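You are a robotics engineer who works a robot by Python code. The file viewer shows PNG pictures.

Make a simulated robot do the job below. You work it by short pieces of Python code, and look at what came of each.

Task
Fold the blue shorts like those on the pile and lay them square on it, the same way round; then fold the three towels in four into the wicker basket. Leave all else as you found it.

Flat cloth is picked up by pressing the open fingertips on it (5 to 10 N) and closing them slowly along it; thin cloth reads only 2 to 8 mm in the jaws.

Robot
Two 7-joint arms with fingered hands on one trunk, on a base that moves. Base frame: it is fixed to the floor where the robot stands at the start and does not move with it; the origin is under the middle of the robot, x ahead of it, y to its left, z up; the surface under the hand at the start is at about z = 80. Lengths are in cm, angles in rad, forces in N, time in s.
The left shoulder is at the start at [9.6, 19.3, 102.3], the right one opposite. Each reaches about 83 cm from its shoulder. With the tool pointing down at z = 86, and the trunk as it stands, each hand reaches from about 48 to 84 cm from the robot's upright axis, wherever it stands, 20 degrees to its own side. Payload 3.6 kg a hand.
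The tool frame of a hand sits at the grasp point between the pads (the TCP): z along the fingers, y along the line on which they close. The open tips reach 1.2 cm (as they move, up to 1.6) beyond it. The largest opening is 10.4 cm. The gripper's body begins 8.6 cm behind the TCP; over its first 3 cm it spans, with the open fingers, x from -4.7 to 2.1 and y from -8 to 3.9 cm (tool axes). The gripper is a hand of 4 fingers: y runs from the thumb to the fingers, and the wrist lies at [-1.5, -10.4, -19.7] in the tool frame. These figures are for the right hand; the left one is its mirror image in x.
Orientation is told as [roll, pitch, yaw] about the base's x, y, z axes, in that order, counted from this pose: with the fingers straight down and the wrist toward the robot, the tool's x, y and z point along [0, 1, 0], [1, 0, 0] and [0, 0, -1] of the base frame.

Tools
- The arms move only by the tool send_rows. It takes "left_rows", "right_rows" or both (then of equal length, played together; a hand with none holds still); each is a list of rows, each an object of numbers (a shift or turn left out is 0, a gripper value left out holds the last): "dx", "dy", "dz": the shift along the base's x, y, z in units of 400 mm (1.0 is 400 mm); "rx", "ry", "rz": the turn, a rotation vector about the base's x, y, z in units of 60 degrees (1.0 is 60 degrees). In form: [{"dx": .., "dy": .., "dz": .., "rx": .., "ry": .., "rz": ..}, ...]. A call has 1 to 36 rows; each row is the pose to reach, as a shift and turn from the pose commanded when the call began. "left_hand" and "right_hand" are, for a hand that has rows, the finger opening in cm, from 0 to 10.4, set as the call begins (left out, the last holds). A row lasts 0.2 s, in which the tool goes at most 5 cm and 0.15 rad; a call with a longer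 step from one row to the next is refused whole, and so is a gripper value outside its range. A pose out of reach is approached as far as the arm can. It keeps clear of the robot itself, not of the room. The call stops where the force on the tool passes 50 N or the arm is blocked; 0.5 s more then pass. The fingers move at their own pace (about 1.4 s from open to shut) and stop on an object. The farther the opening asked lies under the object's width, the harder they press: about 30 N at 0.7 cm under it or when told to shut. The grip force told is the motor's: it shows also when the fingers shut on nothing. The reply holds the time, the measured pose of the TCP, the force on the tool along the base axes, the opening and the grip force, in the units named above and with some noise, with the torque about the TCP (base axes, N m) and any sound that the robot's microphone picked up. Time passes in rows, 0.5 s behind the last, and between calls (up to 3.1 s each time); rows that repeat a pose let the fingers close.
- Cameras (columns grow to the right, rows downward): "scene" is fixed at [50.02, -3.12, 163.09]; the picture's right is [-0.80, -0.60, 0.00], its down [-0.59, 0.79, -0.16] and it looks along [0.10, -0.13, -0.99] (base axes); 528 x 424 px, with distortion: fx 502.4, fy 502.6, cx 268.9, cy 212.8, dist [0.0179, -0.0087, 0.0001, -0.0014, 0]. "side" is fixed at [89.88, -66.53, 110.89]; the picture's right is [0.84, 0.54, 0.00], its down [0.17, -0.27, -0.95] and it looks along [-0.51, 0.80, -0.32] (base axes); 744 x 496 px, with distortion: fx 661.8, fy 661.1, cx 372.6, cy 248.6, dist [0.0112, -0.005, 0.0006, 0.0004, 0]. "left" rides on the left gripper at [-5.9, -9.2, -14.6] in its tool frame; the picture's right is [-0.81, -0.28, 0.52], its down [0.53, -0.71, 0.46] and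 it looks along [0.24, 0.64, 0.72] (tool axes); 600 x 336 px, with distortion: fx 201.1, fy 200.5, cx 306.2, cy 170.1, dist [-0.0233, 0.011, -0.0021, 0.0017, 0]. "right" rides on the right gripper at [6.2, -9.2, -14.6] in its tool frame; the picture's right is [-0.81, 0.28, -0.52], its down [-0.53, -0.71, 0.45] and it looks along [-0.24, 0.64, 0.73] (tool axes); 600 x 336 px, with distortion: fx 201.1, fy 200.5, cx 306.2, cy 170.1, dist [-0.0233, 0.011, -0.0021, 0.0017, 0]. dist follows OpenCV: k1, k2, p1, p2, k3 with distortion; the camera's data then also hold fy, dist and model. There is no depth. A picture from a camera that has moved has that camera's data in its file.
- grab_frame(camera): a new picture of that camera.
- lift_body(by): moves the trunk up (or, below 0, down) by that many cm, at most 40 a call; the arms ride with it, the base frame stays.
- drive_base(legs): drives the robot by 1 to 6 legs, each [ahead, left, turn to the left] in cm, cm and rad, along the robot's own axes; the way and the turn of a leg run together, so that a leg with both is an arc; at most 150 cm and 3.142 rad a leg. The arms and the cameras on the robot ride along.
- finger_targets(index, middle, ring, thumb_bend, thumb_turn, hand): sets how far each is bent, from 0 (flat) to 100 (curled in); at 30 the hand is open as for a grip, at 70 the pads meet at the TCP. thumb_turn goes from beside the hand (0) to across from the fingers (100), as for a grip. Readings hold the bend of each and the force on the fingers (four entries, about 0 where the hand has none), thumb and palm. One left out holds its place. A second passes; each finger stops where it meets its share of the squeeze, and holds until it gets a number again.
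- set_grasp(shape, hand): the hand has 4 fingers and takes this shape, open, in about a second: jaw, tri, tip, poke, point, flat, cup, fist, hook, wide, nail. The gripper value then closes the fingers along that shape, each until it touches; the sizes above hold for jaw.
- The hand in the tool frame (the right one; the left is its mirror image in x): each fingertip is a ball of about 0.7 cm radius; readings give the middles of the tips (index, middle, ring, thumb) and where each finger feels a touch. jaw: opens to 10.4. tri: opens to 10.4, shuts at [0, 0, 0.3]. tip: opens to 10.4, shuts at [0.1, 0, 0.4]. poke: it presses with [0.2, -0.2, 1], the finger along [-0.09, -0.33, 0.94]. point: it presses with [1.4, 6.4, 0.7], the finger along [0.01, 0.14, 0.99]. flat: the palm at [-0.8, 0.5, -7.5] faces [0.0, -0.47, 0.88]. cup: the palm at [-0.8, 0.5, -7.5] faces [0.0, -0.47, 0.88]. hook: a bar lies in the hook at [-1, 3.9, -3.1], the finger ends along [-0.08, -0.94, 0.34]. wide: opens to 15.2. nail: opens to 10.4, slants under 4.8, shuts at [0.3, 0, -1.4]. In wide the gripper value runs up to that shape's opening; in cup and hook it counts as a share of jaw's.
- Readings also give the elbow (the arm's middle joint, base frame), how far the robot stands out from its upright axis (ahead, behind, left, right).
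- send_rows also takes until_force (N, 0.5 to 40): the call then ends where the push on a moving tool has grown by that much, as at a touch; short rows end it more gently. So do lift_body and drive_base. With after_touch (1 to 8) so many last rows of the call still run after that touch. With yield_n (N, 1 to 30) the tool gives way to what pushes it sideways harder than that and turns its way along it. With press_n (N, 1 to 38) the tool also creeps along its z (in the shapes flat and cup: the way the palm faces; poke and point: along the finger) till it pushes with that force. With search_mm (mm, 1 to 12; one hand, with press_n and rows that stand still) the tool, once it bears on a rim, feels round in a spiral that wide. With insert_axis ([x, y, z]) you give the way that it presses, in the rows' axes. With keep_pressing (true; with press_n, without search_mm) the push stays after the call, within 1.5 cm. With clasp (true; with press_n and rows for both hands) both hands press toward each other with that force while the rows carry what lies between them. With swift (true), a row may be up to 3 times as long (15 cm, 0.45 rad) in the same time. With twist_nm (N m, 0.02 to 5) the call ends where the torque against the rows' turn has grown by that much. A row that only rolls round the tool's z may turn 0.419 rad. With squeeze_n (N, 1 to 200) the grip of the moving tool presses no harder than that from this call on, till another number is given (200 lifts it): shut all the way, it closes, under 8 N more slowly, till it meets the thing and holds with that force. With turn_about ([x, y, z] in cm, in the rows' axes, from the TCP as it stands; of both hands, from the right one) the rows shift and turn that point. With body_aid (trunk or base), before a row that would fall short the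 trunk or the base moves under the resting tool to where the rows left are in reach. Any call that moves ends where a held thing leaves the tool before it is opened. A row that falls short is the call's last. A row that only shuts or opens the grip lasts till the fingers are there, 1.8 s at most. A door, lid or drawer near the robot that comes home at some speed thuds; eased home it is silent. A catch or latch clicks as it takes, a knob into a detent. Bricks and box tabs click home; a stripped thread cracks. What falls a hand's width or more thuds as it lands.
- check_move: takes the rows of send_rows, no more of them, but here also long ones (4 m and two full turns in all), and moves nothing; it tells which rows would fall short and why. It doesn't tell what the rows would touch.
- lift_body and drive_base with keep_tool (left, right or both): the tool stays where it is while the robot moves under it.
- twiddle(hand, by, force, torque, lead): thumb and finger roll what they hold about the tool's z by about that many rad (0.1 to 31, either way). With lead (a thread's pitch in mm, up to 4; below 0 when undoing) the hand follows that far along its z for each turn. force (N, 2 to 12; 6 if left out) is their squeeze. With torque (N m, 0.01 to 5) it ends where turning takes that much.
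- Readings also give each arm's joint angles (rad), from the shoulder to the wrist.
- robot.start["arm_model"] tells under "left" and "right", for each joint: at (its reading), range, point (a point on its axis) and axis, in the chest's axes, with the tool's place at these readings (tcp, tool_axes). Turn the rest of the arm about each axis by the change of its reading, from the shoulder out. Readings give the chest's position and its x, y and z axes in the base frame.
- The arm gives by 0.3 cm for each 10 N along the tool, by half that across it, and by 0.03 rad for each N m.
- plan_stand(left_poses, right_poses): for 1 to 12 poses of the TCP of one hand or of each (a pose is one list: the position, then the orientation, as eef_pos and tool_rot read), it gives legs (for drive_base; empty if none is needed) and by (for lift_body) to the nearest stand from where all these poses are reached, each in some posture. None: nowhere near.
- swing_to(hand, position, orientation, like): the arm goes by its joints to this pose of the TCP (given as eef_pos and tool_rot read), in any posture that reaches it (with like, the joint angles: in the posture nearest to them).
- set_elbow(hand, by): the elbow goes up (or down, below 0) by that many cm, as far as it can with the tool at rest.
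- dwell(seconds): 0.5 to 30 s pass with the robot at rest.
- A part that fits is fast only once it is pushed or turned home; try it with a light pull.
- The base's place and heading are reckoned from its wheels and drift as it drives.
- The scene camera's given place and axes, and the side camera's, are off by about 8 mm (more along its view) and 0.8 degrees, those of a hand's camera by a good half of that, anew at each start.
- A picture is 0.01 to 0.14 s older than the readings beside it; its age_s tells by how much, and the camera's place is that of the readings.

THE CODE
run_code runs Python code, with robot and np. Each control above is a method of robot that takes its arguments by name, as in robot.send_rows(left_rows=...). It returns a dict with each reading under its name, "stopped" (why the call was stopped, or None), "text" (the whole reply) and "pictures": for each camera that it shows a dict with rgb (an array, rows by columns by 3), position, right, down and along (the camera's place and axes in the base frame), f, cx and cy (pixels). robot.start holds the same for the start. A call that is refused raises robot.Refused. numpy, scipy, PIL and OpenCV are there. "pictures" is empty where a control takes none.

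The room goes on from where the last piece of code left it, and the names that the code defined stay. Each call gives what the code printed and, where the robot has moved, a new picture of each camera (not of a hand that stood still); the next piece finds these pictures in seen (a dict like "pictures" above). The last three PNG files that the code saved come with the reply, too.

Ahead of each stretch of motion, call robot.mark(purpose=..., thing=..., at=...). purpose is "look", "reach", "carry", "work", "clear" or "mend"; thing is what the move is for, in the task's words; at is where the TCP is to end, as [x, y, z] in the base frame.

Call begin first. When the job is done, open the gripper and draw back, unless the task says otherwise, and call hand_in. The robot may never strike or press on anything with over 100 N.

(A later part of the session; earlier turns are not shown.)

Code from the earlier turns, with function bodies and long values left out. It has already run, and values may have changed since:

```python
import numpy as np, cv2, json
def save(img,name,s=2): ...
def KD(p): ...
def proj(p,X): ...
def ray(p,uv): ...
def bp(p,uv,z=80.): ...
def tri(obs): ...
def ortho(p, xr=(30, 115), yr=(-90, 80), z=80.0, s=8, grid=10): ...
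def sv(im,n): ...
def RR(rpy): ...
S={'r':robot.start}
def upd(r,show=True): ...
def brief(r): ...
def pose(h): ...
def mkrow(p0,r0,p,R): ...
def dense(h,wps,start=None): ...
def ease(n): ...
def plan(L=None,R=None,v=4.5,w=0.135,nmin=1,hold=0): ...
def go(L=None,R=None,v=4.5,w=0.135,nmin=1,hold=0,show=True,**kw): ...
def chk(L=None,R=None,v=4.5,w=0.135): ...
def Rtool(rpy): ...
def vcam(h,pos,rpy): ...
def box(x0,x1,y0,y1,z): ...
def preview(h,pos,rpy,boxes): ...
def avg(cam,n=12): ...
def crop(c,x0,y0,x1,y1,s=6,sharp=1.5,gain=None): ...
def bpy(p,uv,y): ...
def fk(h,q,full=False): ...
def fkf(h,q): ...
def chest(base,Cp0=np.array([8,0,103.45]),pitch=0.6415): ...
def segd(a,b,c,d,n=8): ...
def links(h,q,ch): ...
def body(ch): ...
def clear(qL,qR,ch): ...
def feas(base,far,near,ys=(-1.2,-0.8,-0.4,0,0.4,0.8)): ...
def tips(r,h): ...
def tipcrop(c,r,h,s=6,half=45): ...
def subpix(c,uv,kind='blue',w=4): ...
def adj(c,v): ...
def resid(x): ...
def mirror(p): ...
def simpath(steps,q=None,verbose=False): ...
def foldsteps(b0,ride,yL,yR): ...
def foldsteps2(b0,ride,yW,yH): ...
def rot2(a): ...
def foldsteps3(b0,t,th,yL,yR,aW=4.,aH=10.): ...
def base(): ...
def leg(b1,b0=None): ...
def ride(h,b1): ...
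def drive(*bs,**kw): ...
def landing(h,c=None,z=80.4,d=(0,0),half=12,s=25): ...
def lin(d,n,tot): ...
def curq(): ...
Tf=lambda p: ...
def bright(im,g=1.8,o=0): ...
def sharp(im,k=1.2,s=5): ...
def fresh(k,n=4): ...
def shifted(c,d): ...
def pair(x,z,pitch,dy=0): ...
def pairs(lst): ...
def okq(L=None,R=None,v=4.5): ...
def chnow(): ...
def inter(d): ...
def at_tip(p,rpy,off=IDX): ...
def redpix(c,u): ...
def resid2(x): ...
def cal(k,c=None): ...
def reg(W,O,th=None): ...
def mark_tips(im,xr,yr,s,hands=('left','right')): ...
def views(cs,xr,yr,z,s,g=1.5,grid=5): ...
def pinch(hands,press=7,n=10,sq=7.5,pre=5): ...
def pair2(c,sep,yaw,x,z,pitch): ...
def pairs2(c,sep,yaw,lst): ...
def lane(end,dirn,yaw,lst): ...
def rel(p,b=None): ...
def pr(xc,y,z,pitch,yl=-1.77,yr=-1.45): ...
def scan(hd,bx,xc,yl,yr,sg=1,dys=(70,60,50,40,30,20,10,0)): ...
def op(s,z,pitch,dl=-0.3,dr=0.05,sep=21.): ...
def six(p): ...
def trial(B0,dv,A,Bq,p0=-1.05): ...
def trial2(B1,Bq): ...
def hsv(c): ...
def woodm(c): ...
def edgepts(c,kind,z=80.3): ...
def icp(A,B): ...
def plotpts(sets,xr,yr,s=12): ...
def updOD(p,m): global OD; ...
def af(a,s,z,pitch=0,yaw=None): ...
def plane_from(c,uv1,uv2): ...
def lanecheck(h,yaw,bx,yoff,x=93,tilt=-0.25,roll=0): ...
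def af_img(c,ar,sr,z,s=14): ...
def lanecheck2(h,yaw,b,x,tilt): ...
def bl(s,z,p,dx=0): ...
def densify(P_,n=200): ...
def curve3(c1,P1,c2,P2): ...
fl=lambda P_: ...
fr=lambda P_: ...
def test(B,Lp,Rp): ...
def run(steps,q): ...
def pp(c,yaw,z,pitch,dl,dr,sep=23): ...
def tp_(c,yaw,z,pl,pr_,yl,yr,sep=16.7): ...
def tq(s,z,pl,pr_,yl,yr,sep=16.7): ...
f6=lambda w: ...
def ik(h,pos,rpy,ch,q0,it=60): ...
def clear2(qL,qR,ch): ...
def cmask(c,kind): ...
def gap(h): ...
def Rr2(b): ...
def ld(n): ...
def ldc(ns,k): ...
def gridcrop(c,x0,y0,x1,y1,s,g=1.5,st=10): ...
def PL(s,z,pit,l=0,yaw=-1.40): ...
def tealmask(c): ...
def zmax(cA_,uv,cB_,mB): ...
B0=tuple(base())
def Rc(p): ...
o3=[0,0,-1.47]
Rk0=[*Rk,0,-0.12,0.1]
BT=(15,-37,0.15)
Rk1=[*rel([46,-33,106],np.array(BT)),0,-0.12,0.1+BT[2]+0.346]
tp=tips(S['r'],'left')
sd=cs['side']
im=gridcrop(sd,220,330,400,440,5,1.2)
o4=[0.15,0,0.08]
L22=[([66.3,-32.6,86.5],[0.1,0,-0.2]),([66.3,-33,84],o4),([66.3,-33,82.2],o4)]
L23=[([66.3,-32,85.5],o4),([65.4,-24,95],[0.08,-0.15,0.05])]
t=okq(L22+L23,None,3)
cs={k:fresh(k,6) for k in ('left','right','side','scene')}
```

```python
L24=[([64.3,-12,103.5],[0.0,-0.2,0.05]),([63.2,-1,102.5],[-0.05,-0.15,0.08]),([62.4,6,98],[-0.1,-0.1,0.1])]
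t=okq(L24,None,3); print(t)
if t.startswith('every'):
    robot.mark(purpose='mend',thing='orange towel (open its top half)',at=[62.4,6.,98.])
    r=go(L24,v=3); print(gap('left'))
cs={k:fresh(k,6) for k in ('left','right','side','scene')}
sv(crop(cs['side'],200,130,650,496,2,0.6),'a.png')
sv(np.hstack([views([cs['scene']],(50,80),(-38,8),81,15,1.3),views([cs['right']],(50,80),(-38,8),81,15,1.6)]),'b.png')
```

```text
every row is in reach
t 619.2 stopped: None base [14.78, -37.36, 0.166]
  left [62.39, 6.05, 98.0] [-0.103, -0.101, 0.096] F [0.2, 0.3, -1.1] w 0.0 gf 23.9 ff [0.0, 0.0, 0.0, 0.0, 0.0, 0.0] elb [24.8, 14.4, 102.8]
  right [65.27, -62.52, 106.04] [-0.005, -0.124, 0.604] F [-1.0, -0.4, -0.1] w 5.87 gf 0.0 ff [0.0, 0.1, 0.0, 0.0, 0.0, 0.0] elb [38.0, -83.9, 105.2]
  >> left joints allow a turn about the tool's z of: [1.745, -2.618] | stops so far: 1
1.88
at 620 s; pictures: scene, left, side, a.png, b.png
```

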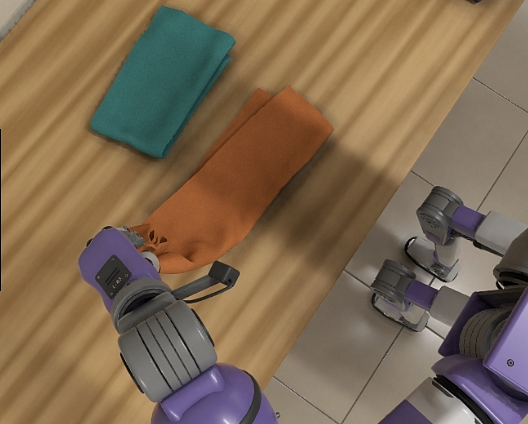

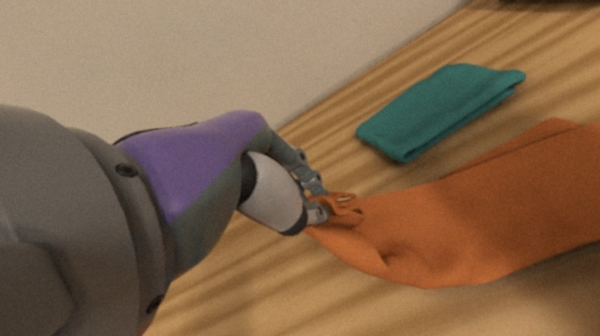

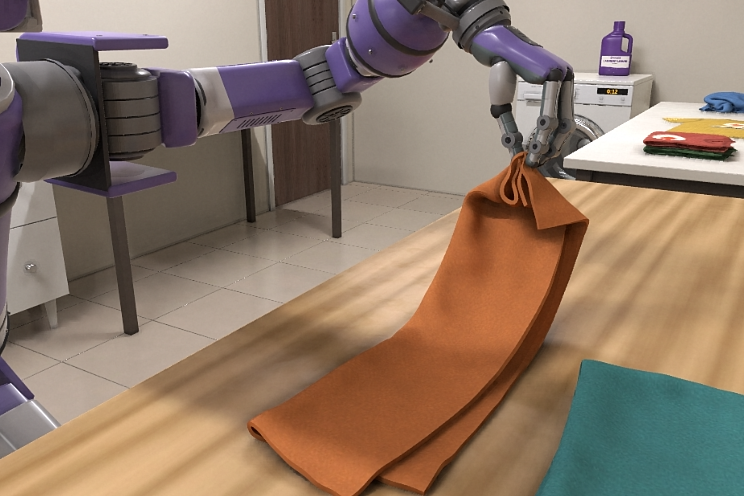

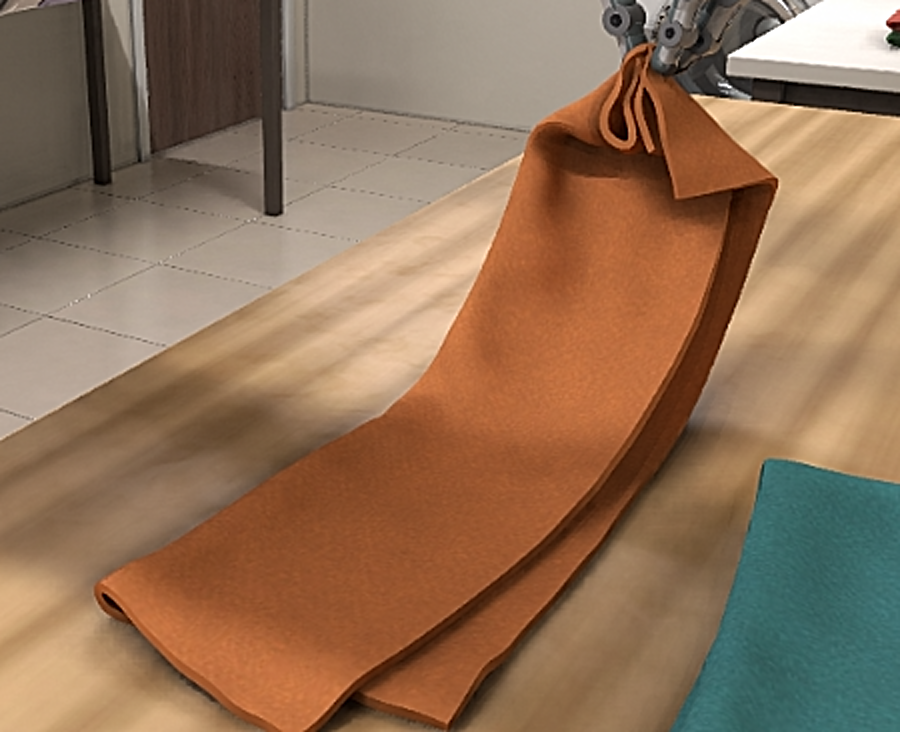

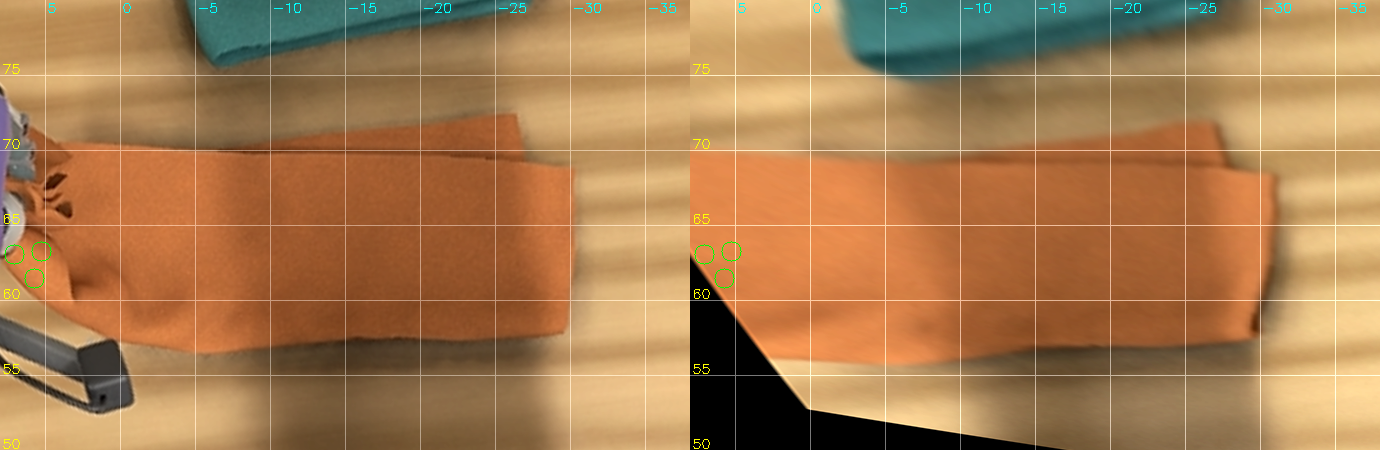

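```python
o5=[0,0,-0.12]
R17=[([65.8,-45,96],[0,-0.06,0.25]),([66.2,-32,87.5],[0,0,-0.08]),([66.2,-30.1,84],o5)]
t=okq(None,R17+[([66.2,-30.1,81.4],o5),([62.5,-27.5,90],o5),([68.7,-26.3,82.6],o5)],4); print(t)
if t.startswith('every'):
    robot.mark(purpose='mend',thing='orange towel (its inner corner)',at=[66.2,-30.1,81.5])
    r=go(None,R17,v=4,right_hand=2.6)
    print(tips(S['r'],'right').round(1))
cs={k:fresh(k,6) for k in ('right','side','scene')}
sv(gridcrop(cs['right'],170,120,400,320,5,1.7),'a.png')
sv(np.hstack([views([cs['right']],(54,76),(-35,-18),80.6,30,1.6),views([cs['side']],(54,76),(-35,-18),80.6,30,1.2)]),'b.png')
```

```text
every row is in reach
t 622.6 stopped: None base [14.78, -37.36, 0.166]
  left [62.39, 6.02, 98.01] [-0.101, -0.101, 0.096] F [0.2, 0.1, -0.8] w 0.0 gf 23.7 ff [0.1, 0.0, 0.0, 0.0, 0.0, 0.1] elb [24.8, 14.4, 103.0]
  right [66.16, -30.08, 84.0] [-0.002, 0.0, -0.115] F [-1.4, -0.2, 0.8] w 2.84 gf 0.1 ff [0.0, 0.0, 0.0, 0.0, 0.1, 0.1] elb [58.1, -59.2, 104.0]
  >> right joints allow a turn about the tool's z of: [1.571, -4.189] | stops so far: 1
[[ 68.3 -29.8  83.6]
 [ 68.  -31.4  83.6]
 [ 68.  -33.1  84. ]
 [ 64.1 -29.9  83.7]]
at 623 s; pictures: scene, right, side, a.png, b.png
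```

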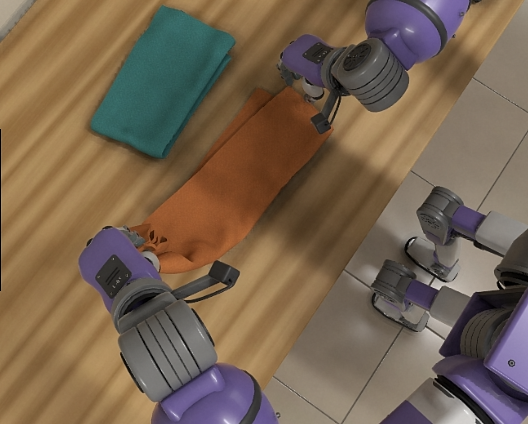

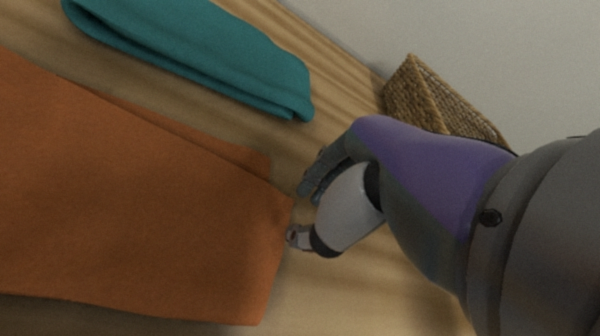

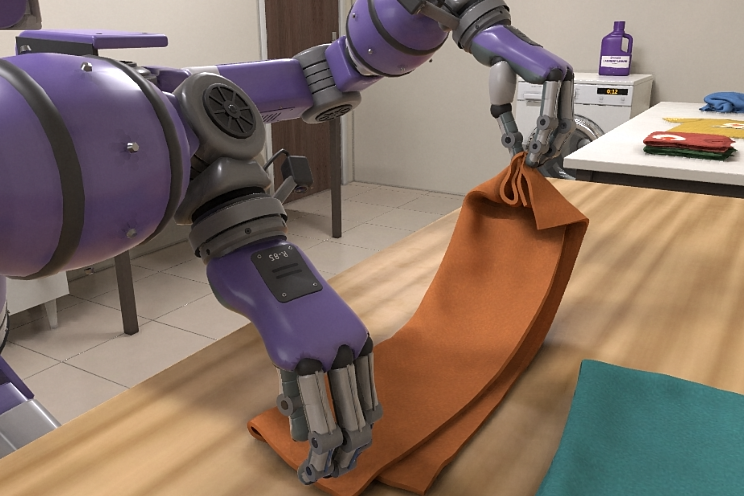

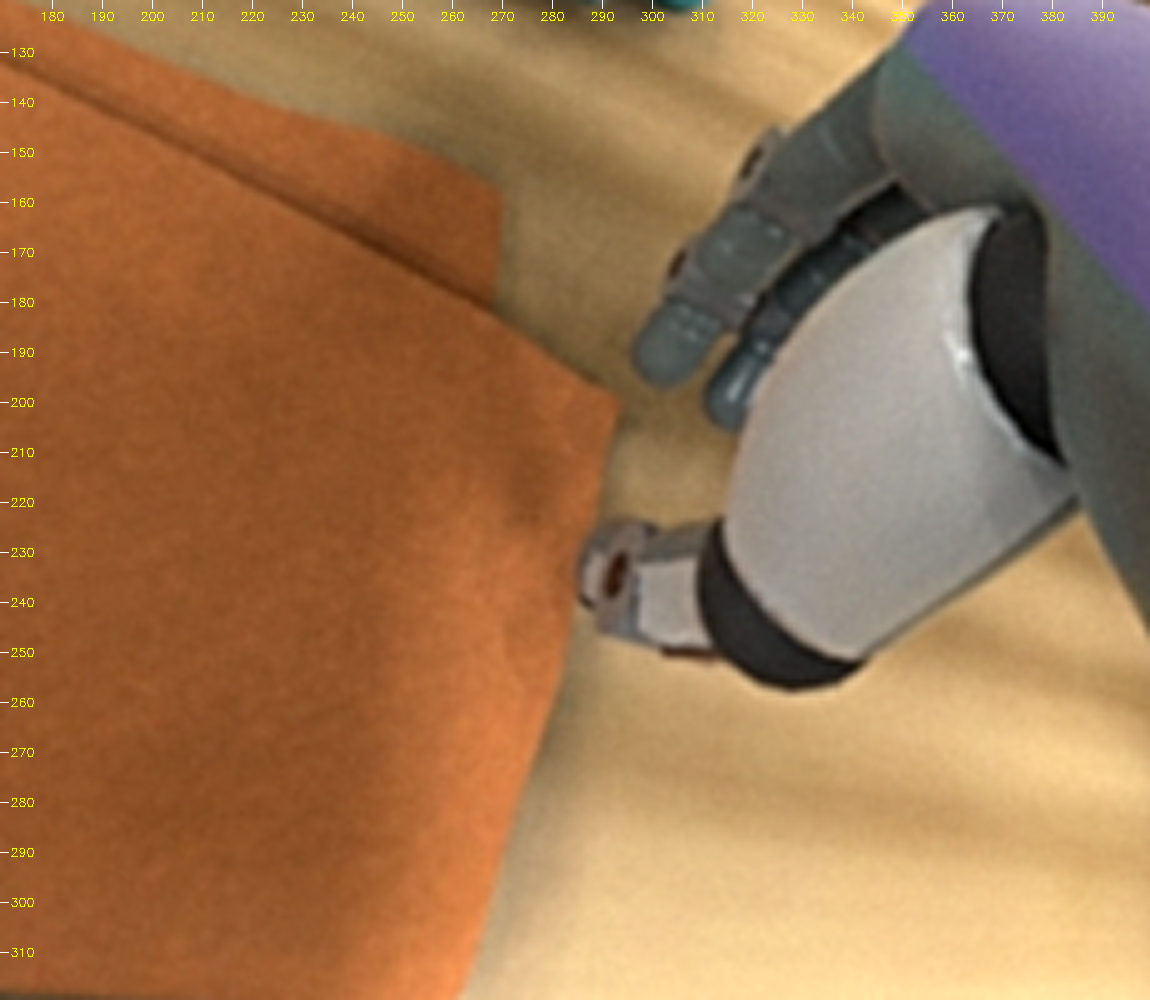

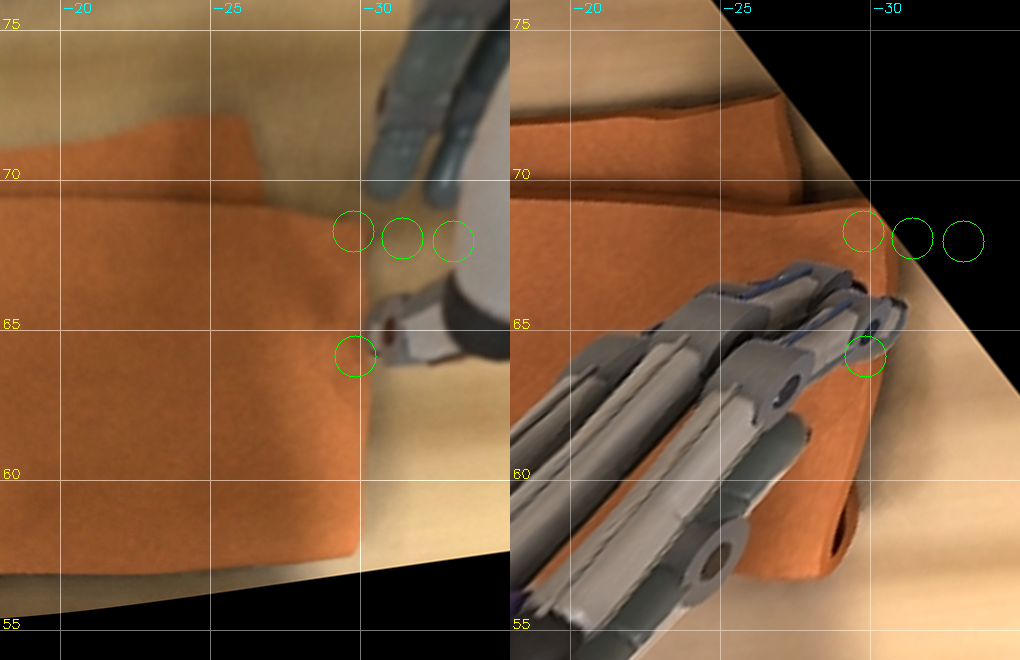

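```python
r=go(None,[([65.7,-29.6,81.8],o5)],nmin=3)
r=pinch(['right'],press=5,pre=3,n=6); print(gap('right'))
p,o=pose('right')
r=go(None,[(p+[0,0,0.3],o)],nmin=2,right_hand=0,squeeze_n=20); print(gap('right'))
robot.mark(purpose='mend',thing='orange towel (lay its inner corner on the outer)',at=[63.,-28.,88.])
r=go(None,[([65.2,-29.3,84],o5),([63,-28,88.3],o5)],v=2); print(gap('right'))
cs={k:fresh(k,6) for k in ('right','side','scene')}
sv(crop(cs['side'],200,250,600,496,3,0.6),'a.png'); sv(gridcrop(cs['right'],100,80,400,336,4,1.7),'b.png')
```

```text
t 623.7 stopped: None base [14.78, -37.36, 0.166]
  left [62.39, 6.03, 98.01] [-0.101, -0.101, 0.096] F [0.2, 0.0, -0.8] w 0.0 gf 23.9 ff [0.0, 0.1, 0.1, 0.1, 0.0, 0.1] elb [24.8, 14.4, 103.0]
  right [65.73, -29.62, 81.8] [-0.002, 0.0, -0.124] F [-1.5, 0.2, 0.5] w 2.84 gf 6.1 ff [0.1, 0.0, 0.0, 0.1, 0.0, 0.0] elb [58.2, -58.5, 102.7]
  >> right joints allow a turn about the tool's z of: [1.92, -4.363] | stops so far: 1
pressed [('right', [65.73, -29.61, 81.69], [-1.4, -0.1, 1.2])]
t 626.8 stopped: None base [14.78, -37.36, 0.166]
  left [62.37, 6.03, 98.02] [-0.103, -0.101, 0.096] F [0.1, 0.0, -0.8] w 0.0 gf 23.9 ff [0.1, 0.0, 0.1, 0.0, 0.0, 0.0] elb [24.8, 14.4, 103.0]
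  right [65.73, -29.59, 81.52] [0.0, 0.0, -0.124] F [-1.8, 0.2, 4.9] w 0.0 gf 6.7 ff [0.1, 0.0, 0.1, 0.0, 0.1, 0.1] elb [58.2, -58.5, 102.5]
  >> right joints allow a turn about the tool's z of: [1.92, -4.363] | stops so far: 1
1.5
t 627.4 stopped: None base [14.78, -37.36, 0.166]
  left [62.38, 6.04, 98.01] [-0.103, -0.101, 0.096] F [0.1, -0.1, -0.8] w 0.0 gf 23.9 ff [0.0, 0.0, 0.0, 0.0, 0.0, 0.0] elb [24.8, 14.4, 103.0]
  right [65.7, -29.54, 81.62] [-0.002, 0.0, -0.124] F [-2.6, 0.3, 2.3] w 0.0 gf 20.1 ff [0.0, 0.0, 0.1, 0.0, 0.1, 0.1] elb [58.2, -58.5, 102.5]
  >> right joints allow a turn about the tool's z of: [1.92, -4.363] | stops so far: 1
1.51
t 629.0 stopped: None base [14.78, -37.36, 0.166]
  left [62.38, 6.03, 98.0] [-0.103, -0.101, 0.096] F [-0.1, 0.0, -0.8] w 0.0 gf 24.2 ff [0.0, 0.0, 0.1, 0.1, 0.0, 0.1] elb [24.8, 14.4, 103.0]
  right [63.02, -28.11, 88.32] [-0.002, 0.0, -0.124] F [-1.5, 0.2, 0.1] w 0.0 gf 19.8 ff [0.0, 0.1, 0.0, 0.1, 0.0, 0.0] elb [57.5, -56.8, 109.2]
  >> right joints allow a turn about the tool's z of: [1.92, -4.363] | stops so far: 1
1.12
at 630 s; pictures: scene, right, side, a.png, b.png
```

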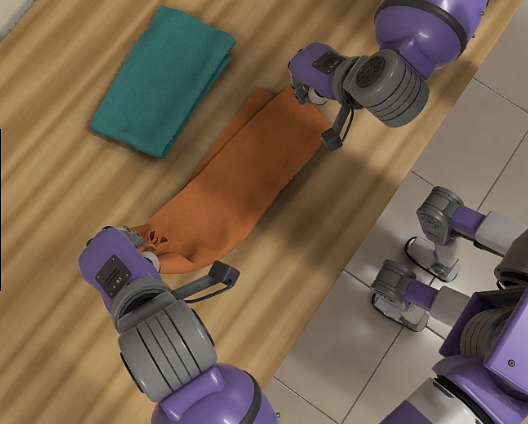

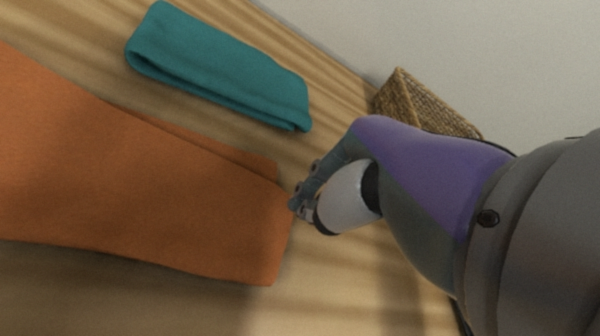

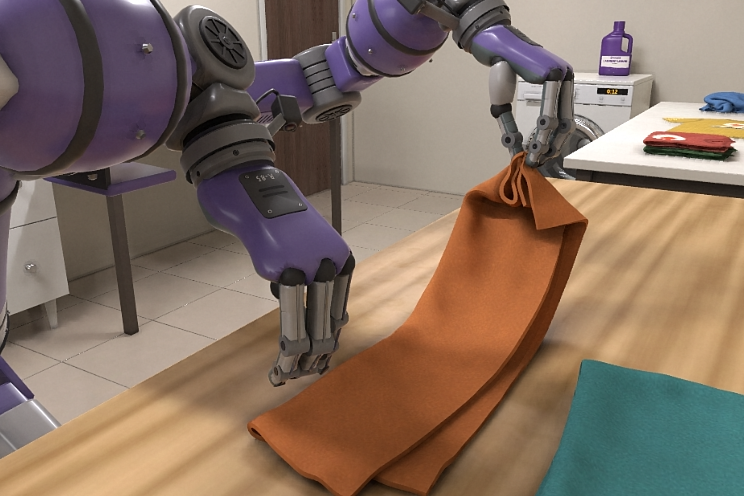

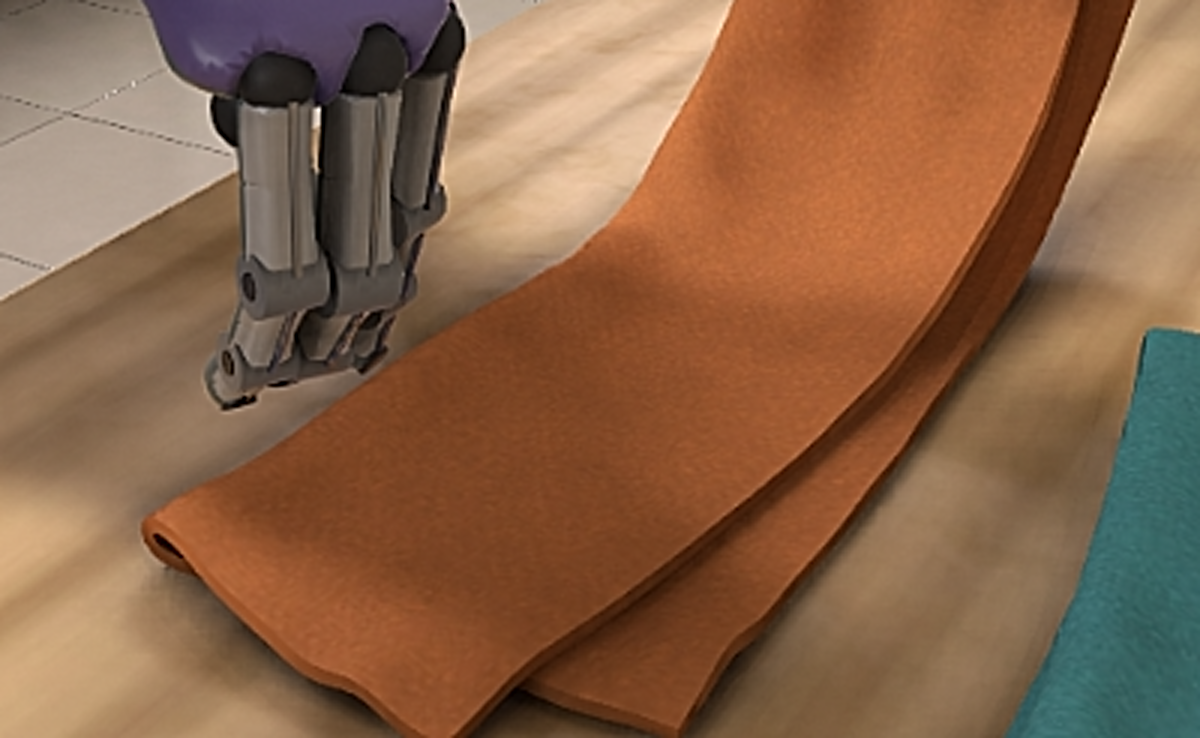

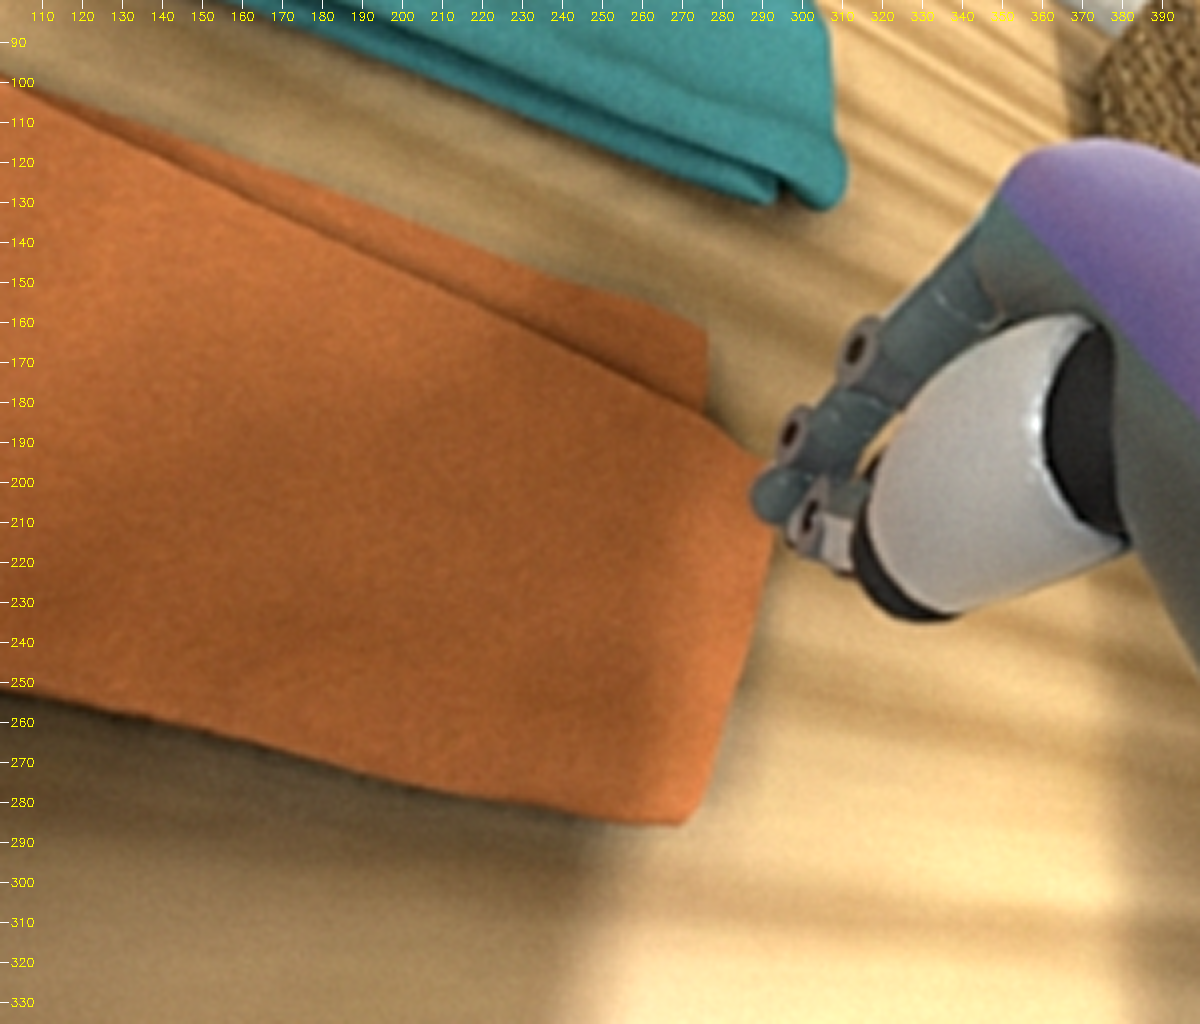

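```python
o5=[0,0,-0.02]
robot.mark(purpose='mend',thing='orange towel (its inner corner)',at=[65.1,-29.4,81.5])
r=go(None,[([64.8,-29.3,84.5],o5),([65.1,-29.35,81.75],o5)],v=2,right_hand=4.4)
print(tips(S['r'],'right').round(1))
r=pinch(['right'],press=6,pre=3,n=8); print(gap('right'))
p,o=pose('right')
r=go(None,[(p+[0,0,0.2],o)],nmin=2,right_hand=0,squeeze_n=22); print(gap('right'))
r=go(None,[([64.8,-29.1,84.5],o5)],v=1.2); print(gap('right'))
cs={k:fresh(k,6) for k in ('right','side','scene')}
sv(crop(cs['side'],200,250,600,496,3,0.6),'a.png'); sv(gridcrop(cs['right'],100,80,400,336,4,1.7),'b.png')
```

```text
t 631.4 stopped: None base [14.78, -37.36, 0.166]
  left [62.39, 6.03, 98.01] [-0.103, -0.101, 0.096] F [0.4, -0.1, -0.9] w 0.0 gf 24.0 ff [0.0, 0.0, 0.0, 0.0, 0.1, 0.0] elb [24.8, 14.4, 103.0]
  right [65.09, -29.31, 81.71] [-0.003, 0.0, -0.014] F [-1.7, -0.1, 1.2] w 4.28 gf 0.0 ff [0.0, 0.0, 0.1, 0.0, 0.0, 0.0] elb [58.0, -59.1, 105.3]
  >> right joints allow a turn about the tool's z of: [1.571, -4.189] | stops so far: 1
[[ 68.  -28.8  81.3]
 [ 68.  -30.5  81.3]
 [ 67.9 -32.2  81.7]
 [ 62.1 -29.2  81.4]]
pressed [('right', [65.09, -29.29, 81.53], [-1.7, 0.2, 4.1])]
t 634.9 stopped: None base [14.77, -37.36, 0.166]
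  left [62.35, 6.02, 98.04] [-0.103, -0.101, 0.096] F [0.2, 0.0, -1.0] w 0.0 gf 23.9 ff [0.1, 0.1, 0.0, 0.1, 0.0, 0.1] elb [24.8, 14.4, 103.0]
  right [65.02, -29.28, 81.54] [0.002, 0.0, -0.014] F [-2.5, -0.1, 6.3] w 0.0 gf 7.7 ff [0.0, 0.0, 0.0, 0.0, 0.1, 0.1] elb [58.0, -59.1, 105.1]
  >> right joints allow a turn about the tool's z of: [1.571, -4.189] | stops so far: 1
1.91
t 635.7 stopped: None base [14.78, -37.36, 0.166]
  left [62.37, 6.01, 98.03] [-0.103, -0.101, 0.096] F [-0.1, 0.0, -0.8] w 0.0 gf 24.3 ff [0.0, 0.1, 0.1, 0.1, 0.0, 0.1] elb [24.8, 14.4, 103.0]
  right [65.07, -29.38, 81.59] [0.0, 0.0, -0.016] F [-1.8, -1.1, 3.5] w 0.0 gf 21.9 ff [0.0, 0.1, 0.0, 0.1, 0.1, 0.0] elb [58.0, -59.2, 105.2]
  >> right joints allow a turn about the tool's z of: [1.571, -4.189] | stops so far: 1
1.84
t 636.9 stopped: None base [14.78, -37.36, 0.166]
  left [62.39, 6.03, 98.01] [-0.103, -0.101, 0.096] F [0.1, 0.0, -0.8] w 0.0 gf 23.9 ff [0.0, 0.0, 0.0, 0.1, 0.0, 0.1] elb [24.8, 14.4, 103.0]
  right [64.82, -29.07, 84.39] [0.0, 0.0, -0.016] F [-1.5, -0.1, 0.5] w 0.0 gf 21.9 ff [0.0, 0.0, 0.0, 0.1, 0.1, 0.1] elb [57.8, -59.0, 106.5]
  >> right joints allow a turn about the tool's z of: [1.571, -4.189] | stops so far: 1
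1.71
at 637 s; pictures: scene, right, side, a.png, b.png
```

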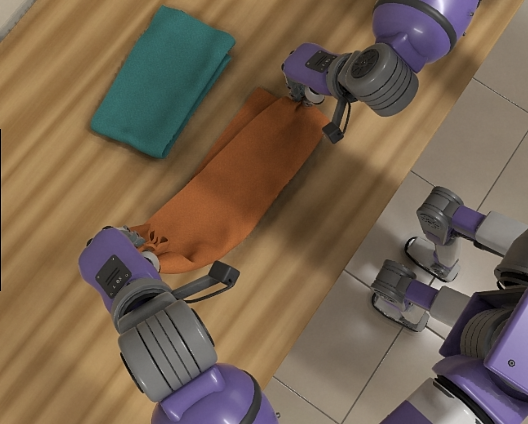

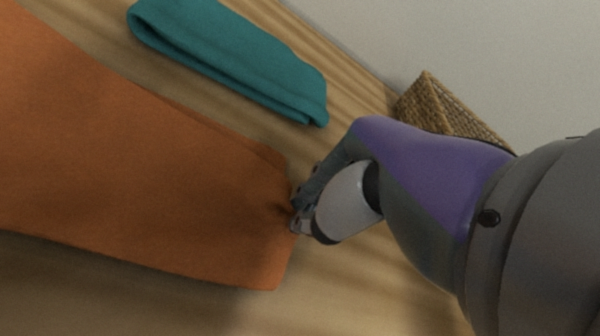

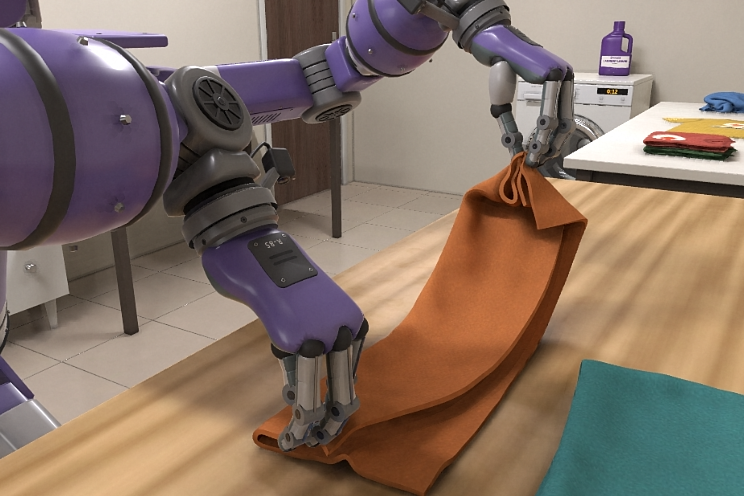

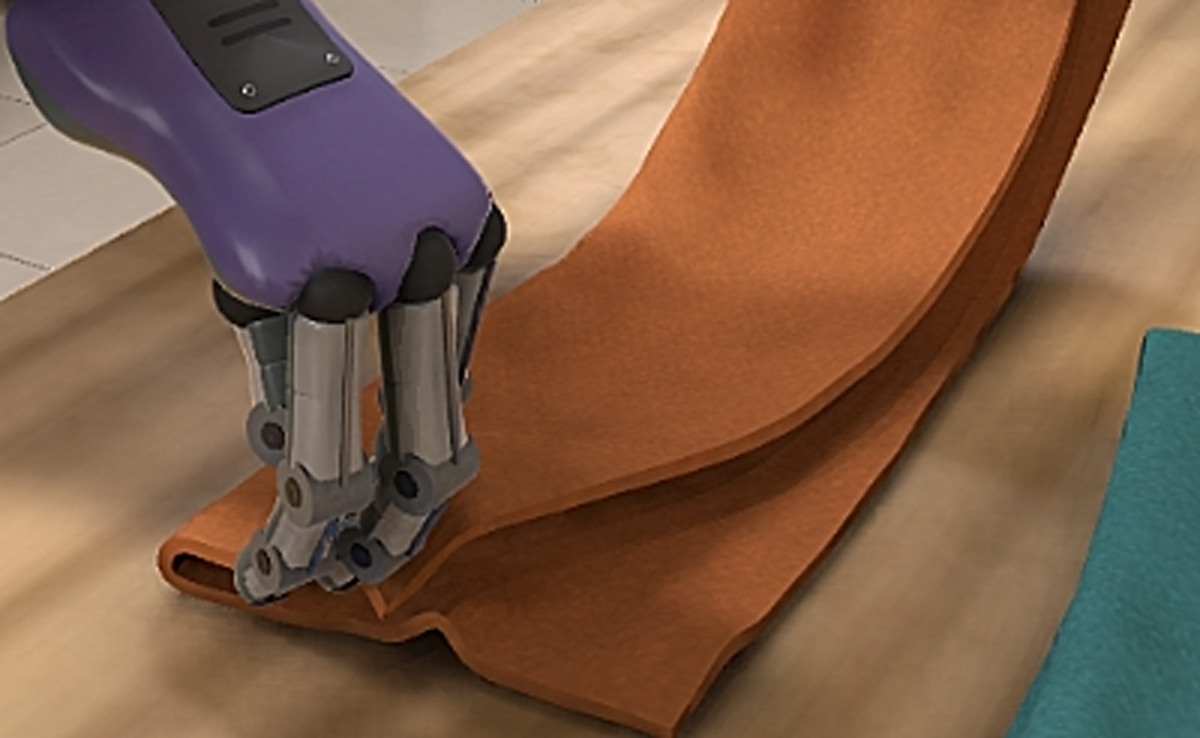

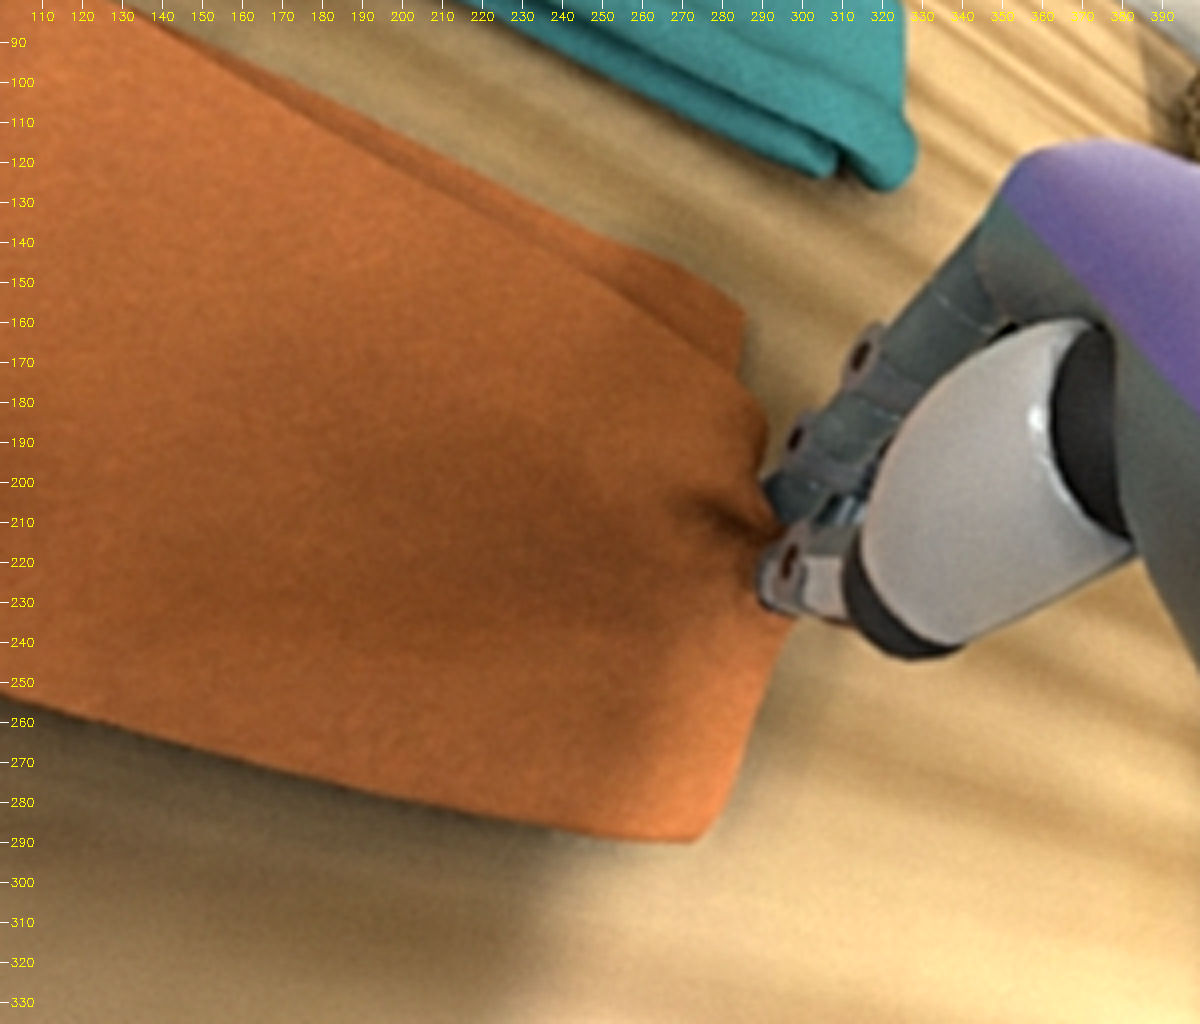

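```python
o6=[0,0,0.15]
robot.mark(purpose='mend',thing='orange towel (lay its inner corner on the outer)',at=[66.8,-26.1,82.7])
r=go(None,[([63.8,-27.8,88],[0,0,0.05]),([65.8,-26.2,86.5],o6),([66.8,-26.1,82.8],o6)],v=1.6); print(gap('right'))
cs={k:fresh(k,6) for k in ('right','side','scene')}
sv(crop(cs['side'],200,150,650,496,2,0.6),'a.png'); sv(gridcrop(cs['right'],100,80,400,336,4,1.7),'b.png')
```

```text
t 639.5 stopped: None base [14.78, -37.36, 0.166]
  left [62.39, 6.04, 98.02] [-0.103, -0.101, 0.096] F [0.0, 0.1, -0.8] w 0.0 gf 24.2 ff [0.0, 0.0, 0.0, 0.1, 0.1, 0.0] elb [24.9, 14.4, 102.8]
  right [66.82, -26.07, 82.81] [0.0, -0.003, 0.145] F [-1.2, -0.7, 0.5] w 0.0 gf 22.0 ff [0.0, 0.0, 0.1, 0.0, 0.1, 0.1] elb [58.1, -57.9, 105.4]
  >> right joints allow a turn about the tool's z of: [2.269, -3.665] | stops so far: 1
1.71
at 640 s; pictures: scene, right, side, a.png, b.png
```

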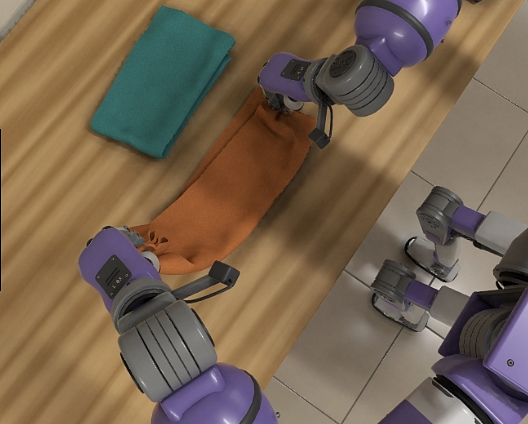

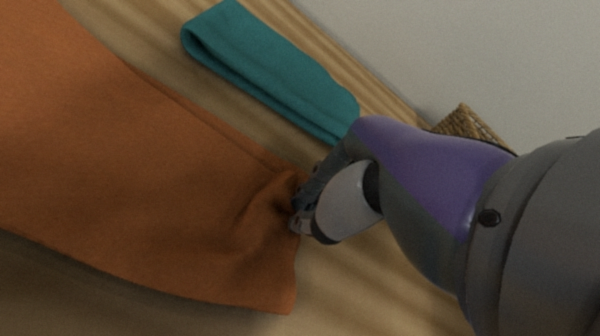

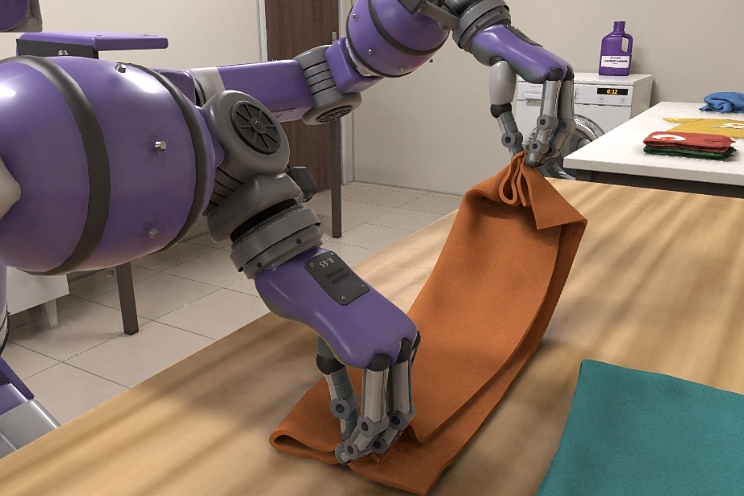

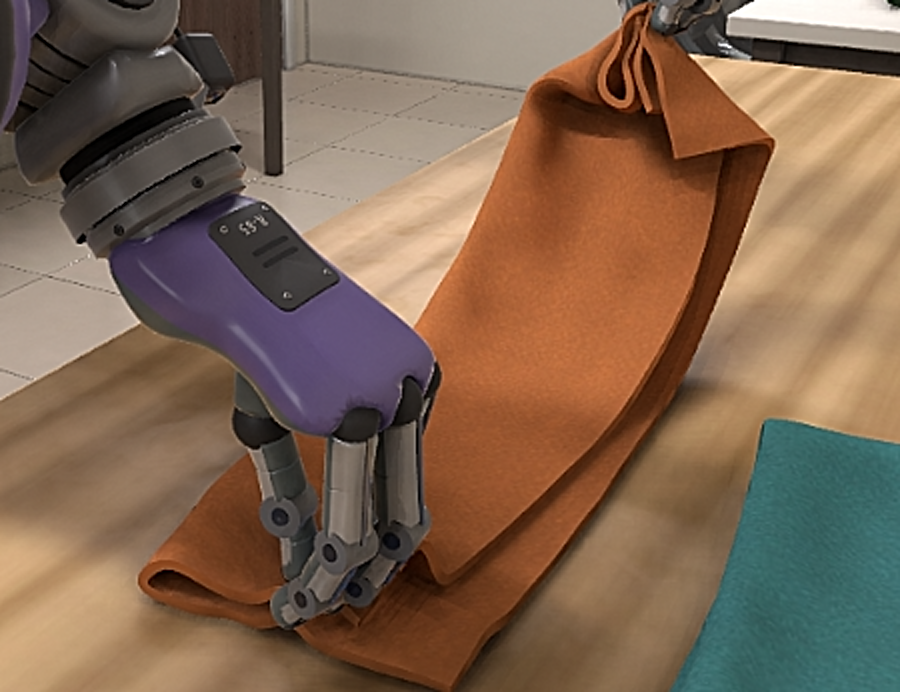

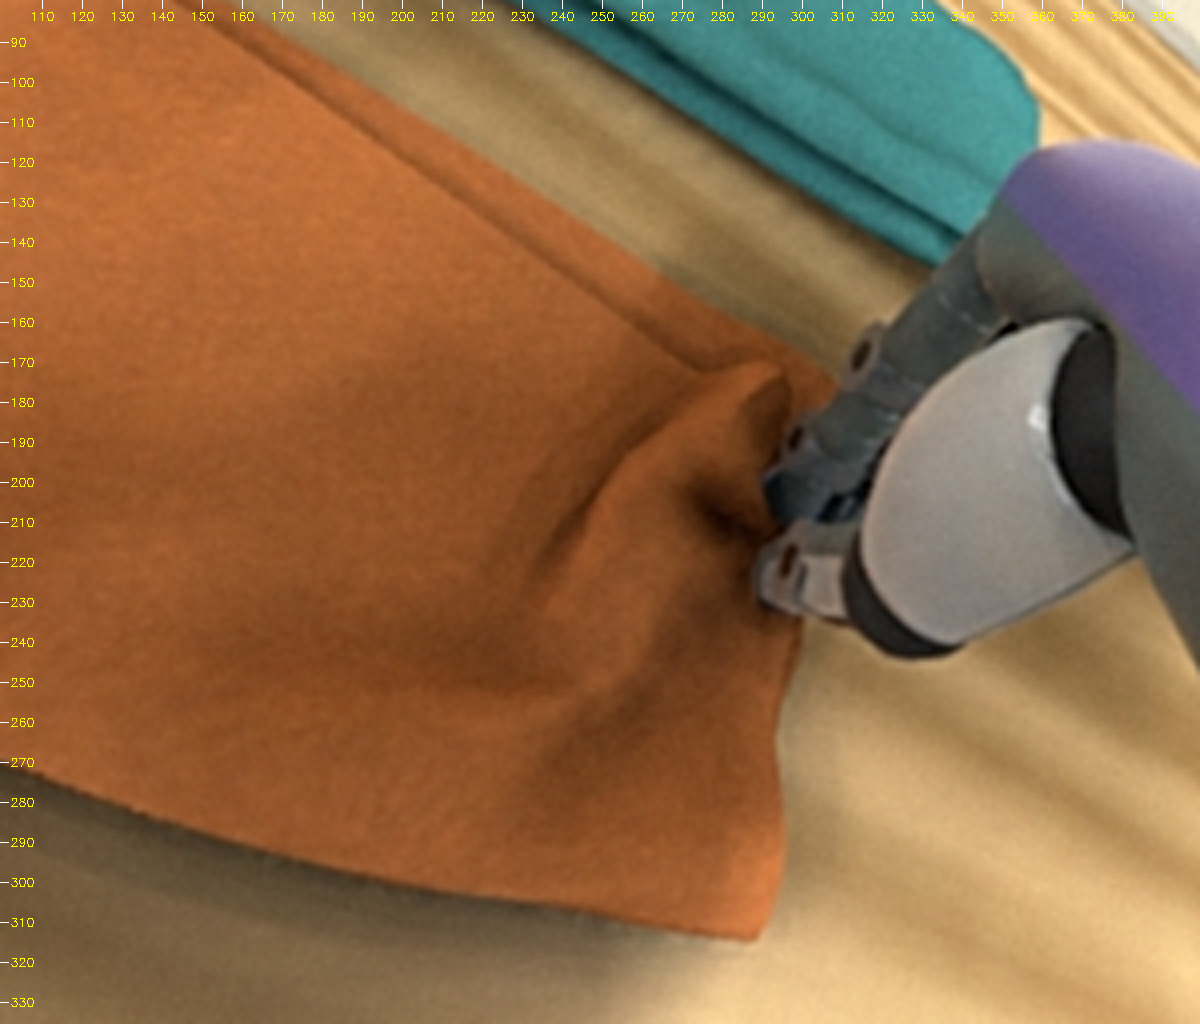

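```python
robot.mark(purpose='clear',thing='orange towel',at=[66.,-27.,88.])
r=go(None,[([67.0,-26.1,82.6],o6)],nmin=4,right_hand=4.6)
r=go(None,[([67.0,-26.3,85],o6),([66.5,-29,88.5],o6)],v=2.5)
cs={k:fresh(k,6) for k in ('right','side','scene')}
sv(crop(cs['side'],200,150,650,496,2,0.6),'a.png'); sv(np.hstack([views([cs['right']],(54,76),(-35,-5),81,24,1.6),views([cs['scene']],(54,76),(-35,-5),81,24,1.3)]),'b.png')
```

```text
t 640.8 stopped: None base [14.78, -37.36, 0.166]
  left [62.39, 6.04, 98.01] [-0.103, -0.101, 0.096] F [0.1, 0.1, -0.7] w 0.0 gf 23.7 ff [0.1, 0.1, 0.1, 0.1, 0.0, 0.0] elb [24.9, 14.4, 102.8]
  right [66.97, -26.07, 82.62] [0.002, 0.004, 0.15] F [-1.3, 0.1, 0.1] w 4.64 gf 0.0 ff [0.0, 0.0, 0.0, 0.1, 0.0, 0.0] elb [58.1, -57.9, 105.2]
  >> right joints allow a turn about the tool's z of: [2.269, -3.665] | stops so far: 1
t 642.1 stopped: None base [14.78, -37.36, 0.166]
  left [62.38, 6.03, 98.01] [-0.103, -0.101, 0.096] F [0.0, -0.1, -0.9] w 0.0 gf 23.6 ff [0.0, 0.1, 0.0, 0.0, 0.1, 0.0] elb [24.8, 14.4, 103.0]
  right [66.44, -28.98, 88.54] [0.002, 0.002, 0.152] F [-1.4, 0.3, 0.1] w 4.64 gf 0.0 ff [0.1, 0.0, 0.1, 0.0, 0.0, 0.0] elb [57.1, -61.0, 108.4]
  >> right joints allow a turn about the tool's z of: [2.269, -3.84] | stops so far: 1
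at 643 s; pictures: scene, right, side, a.png, b.png
```

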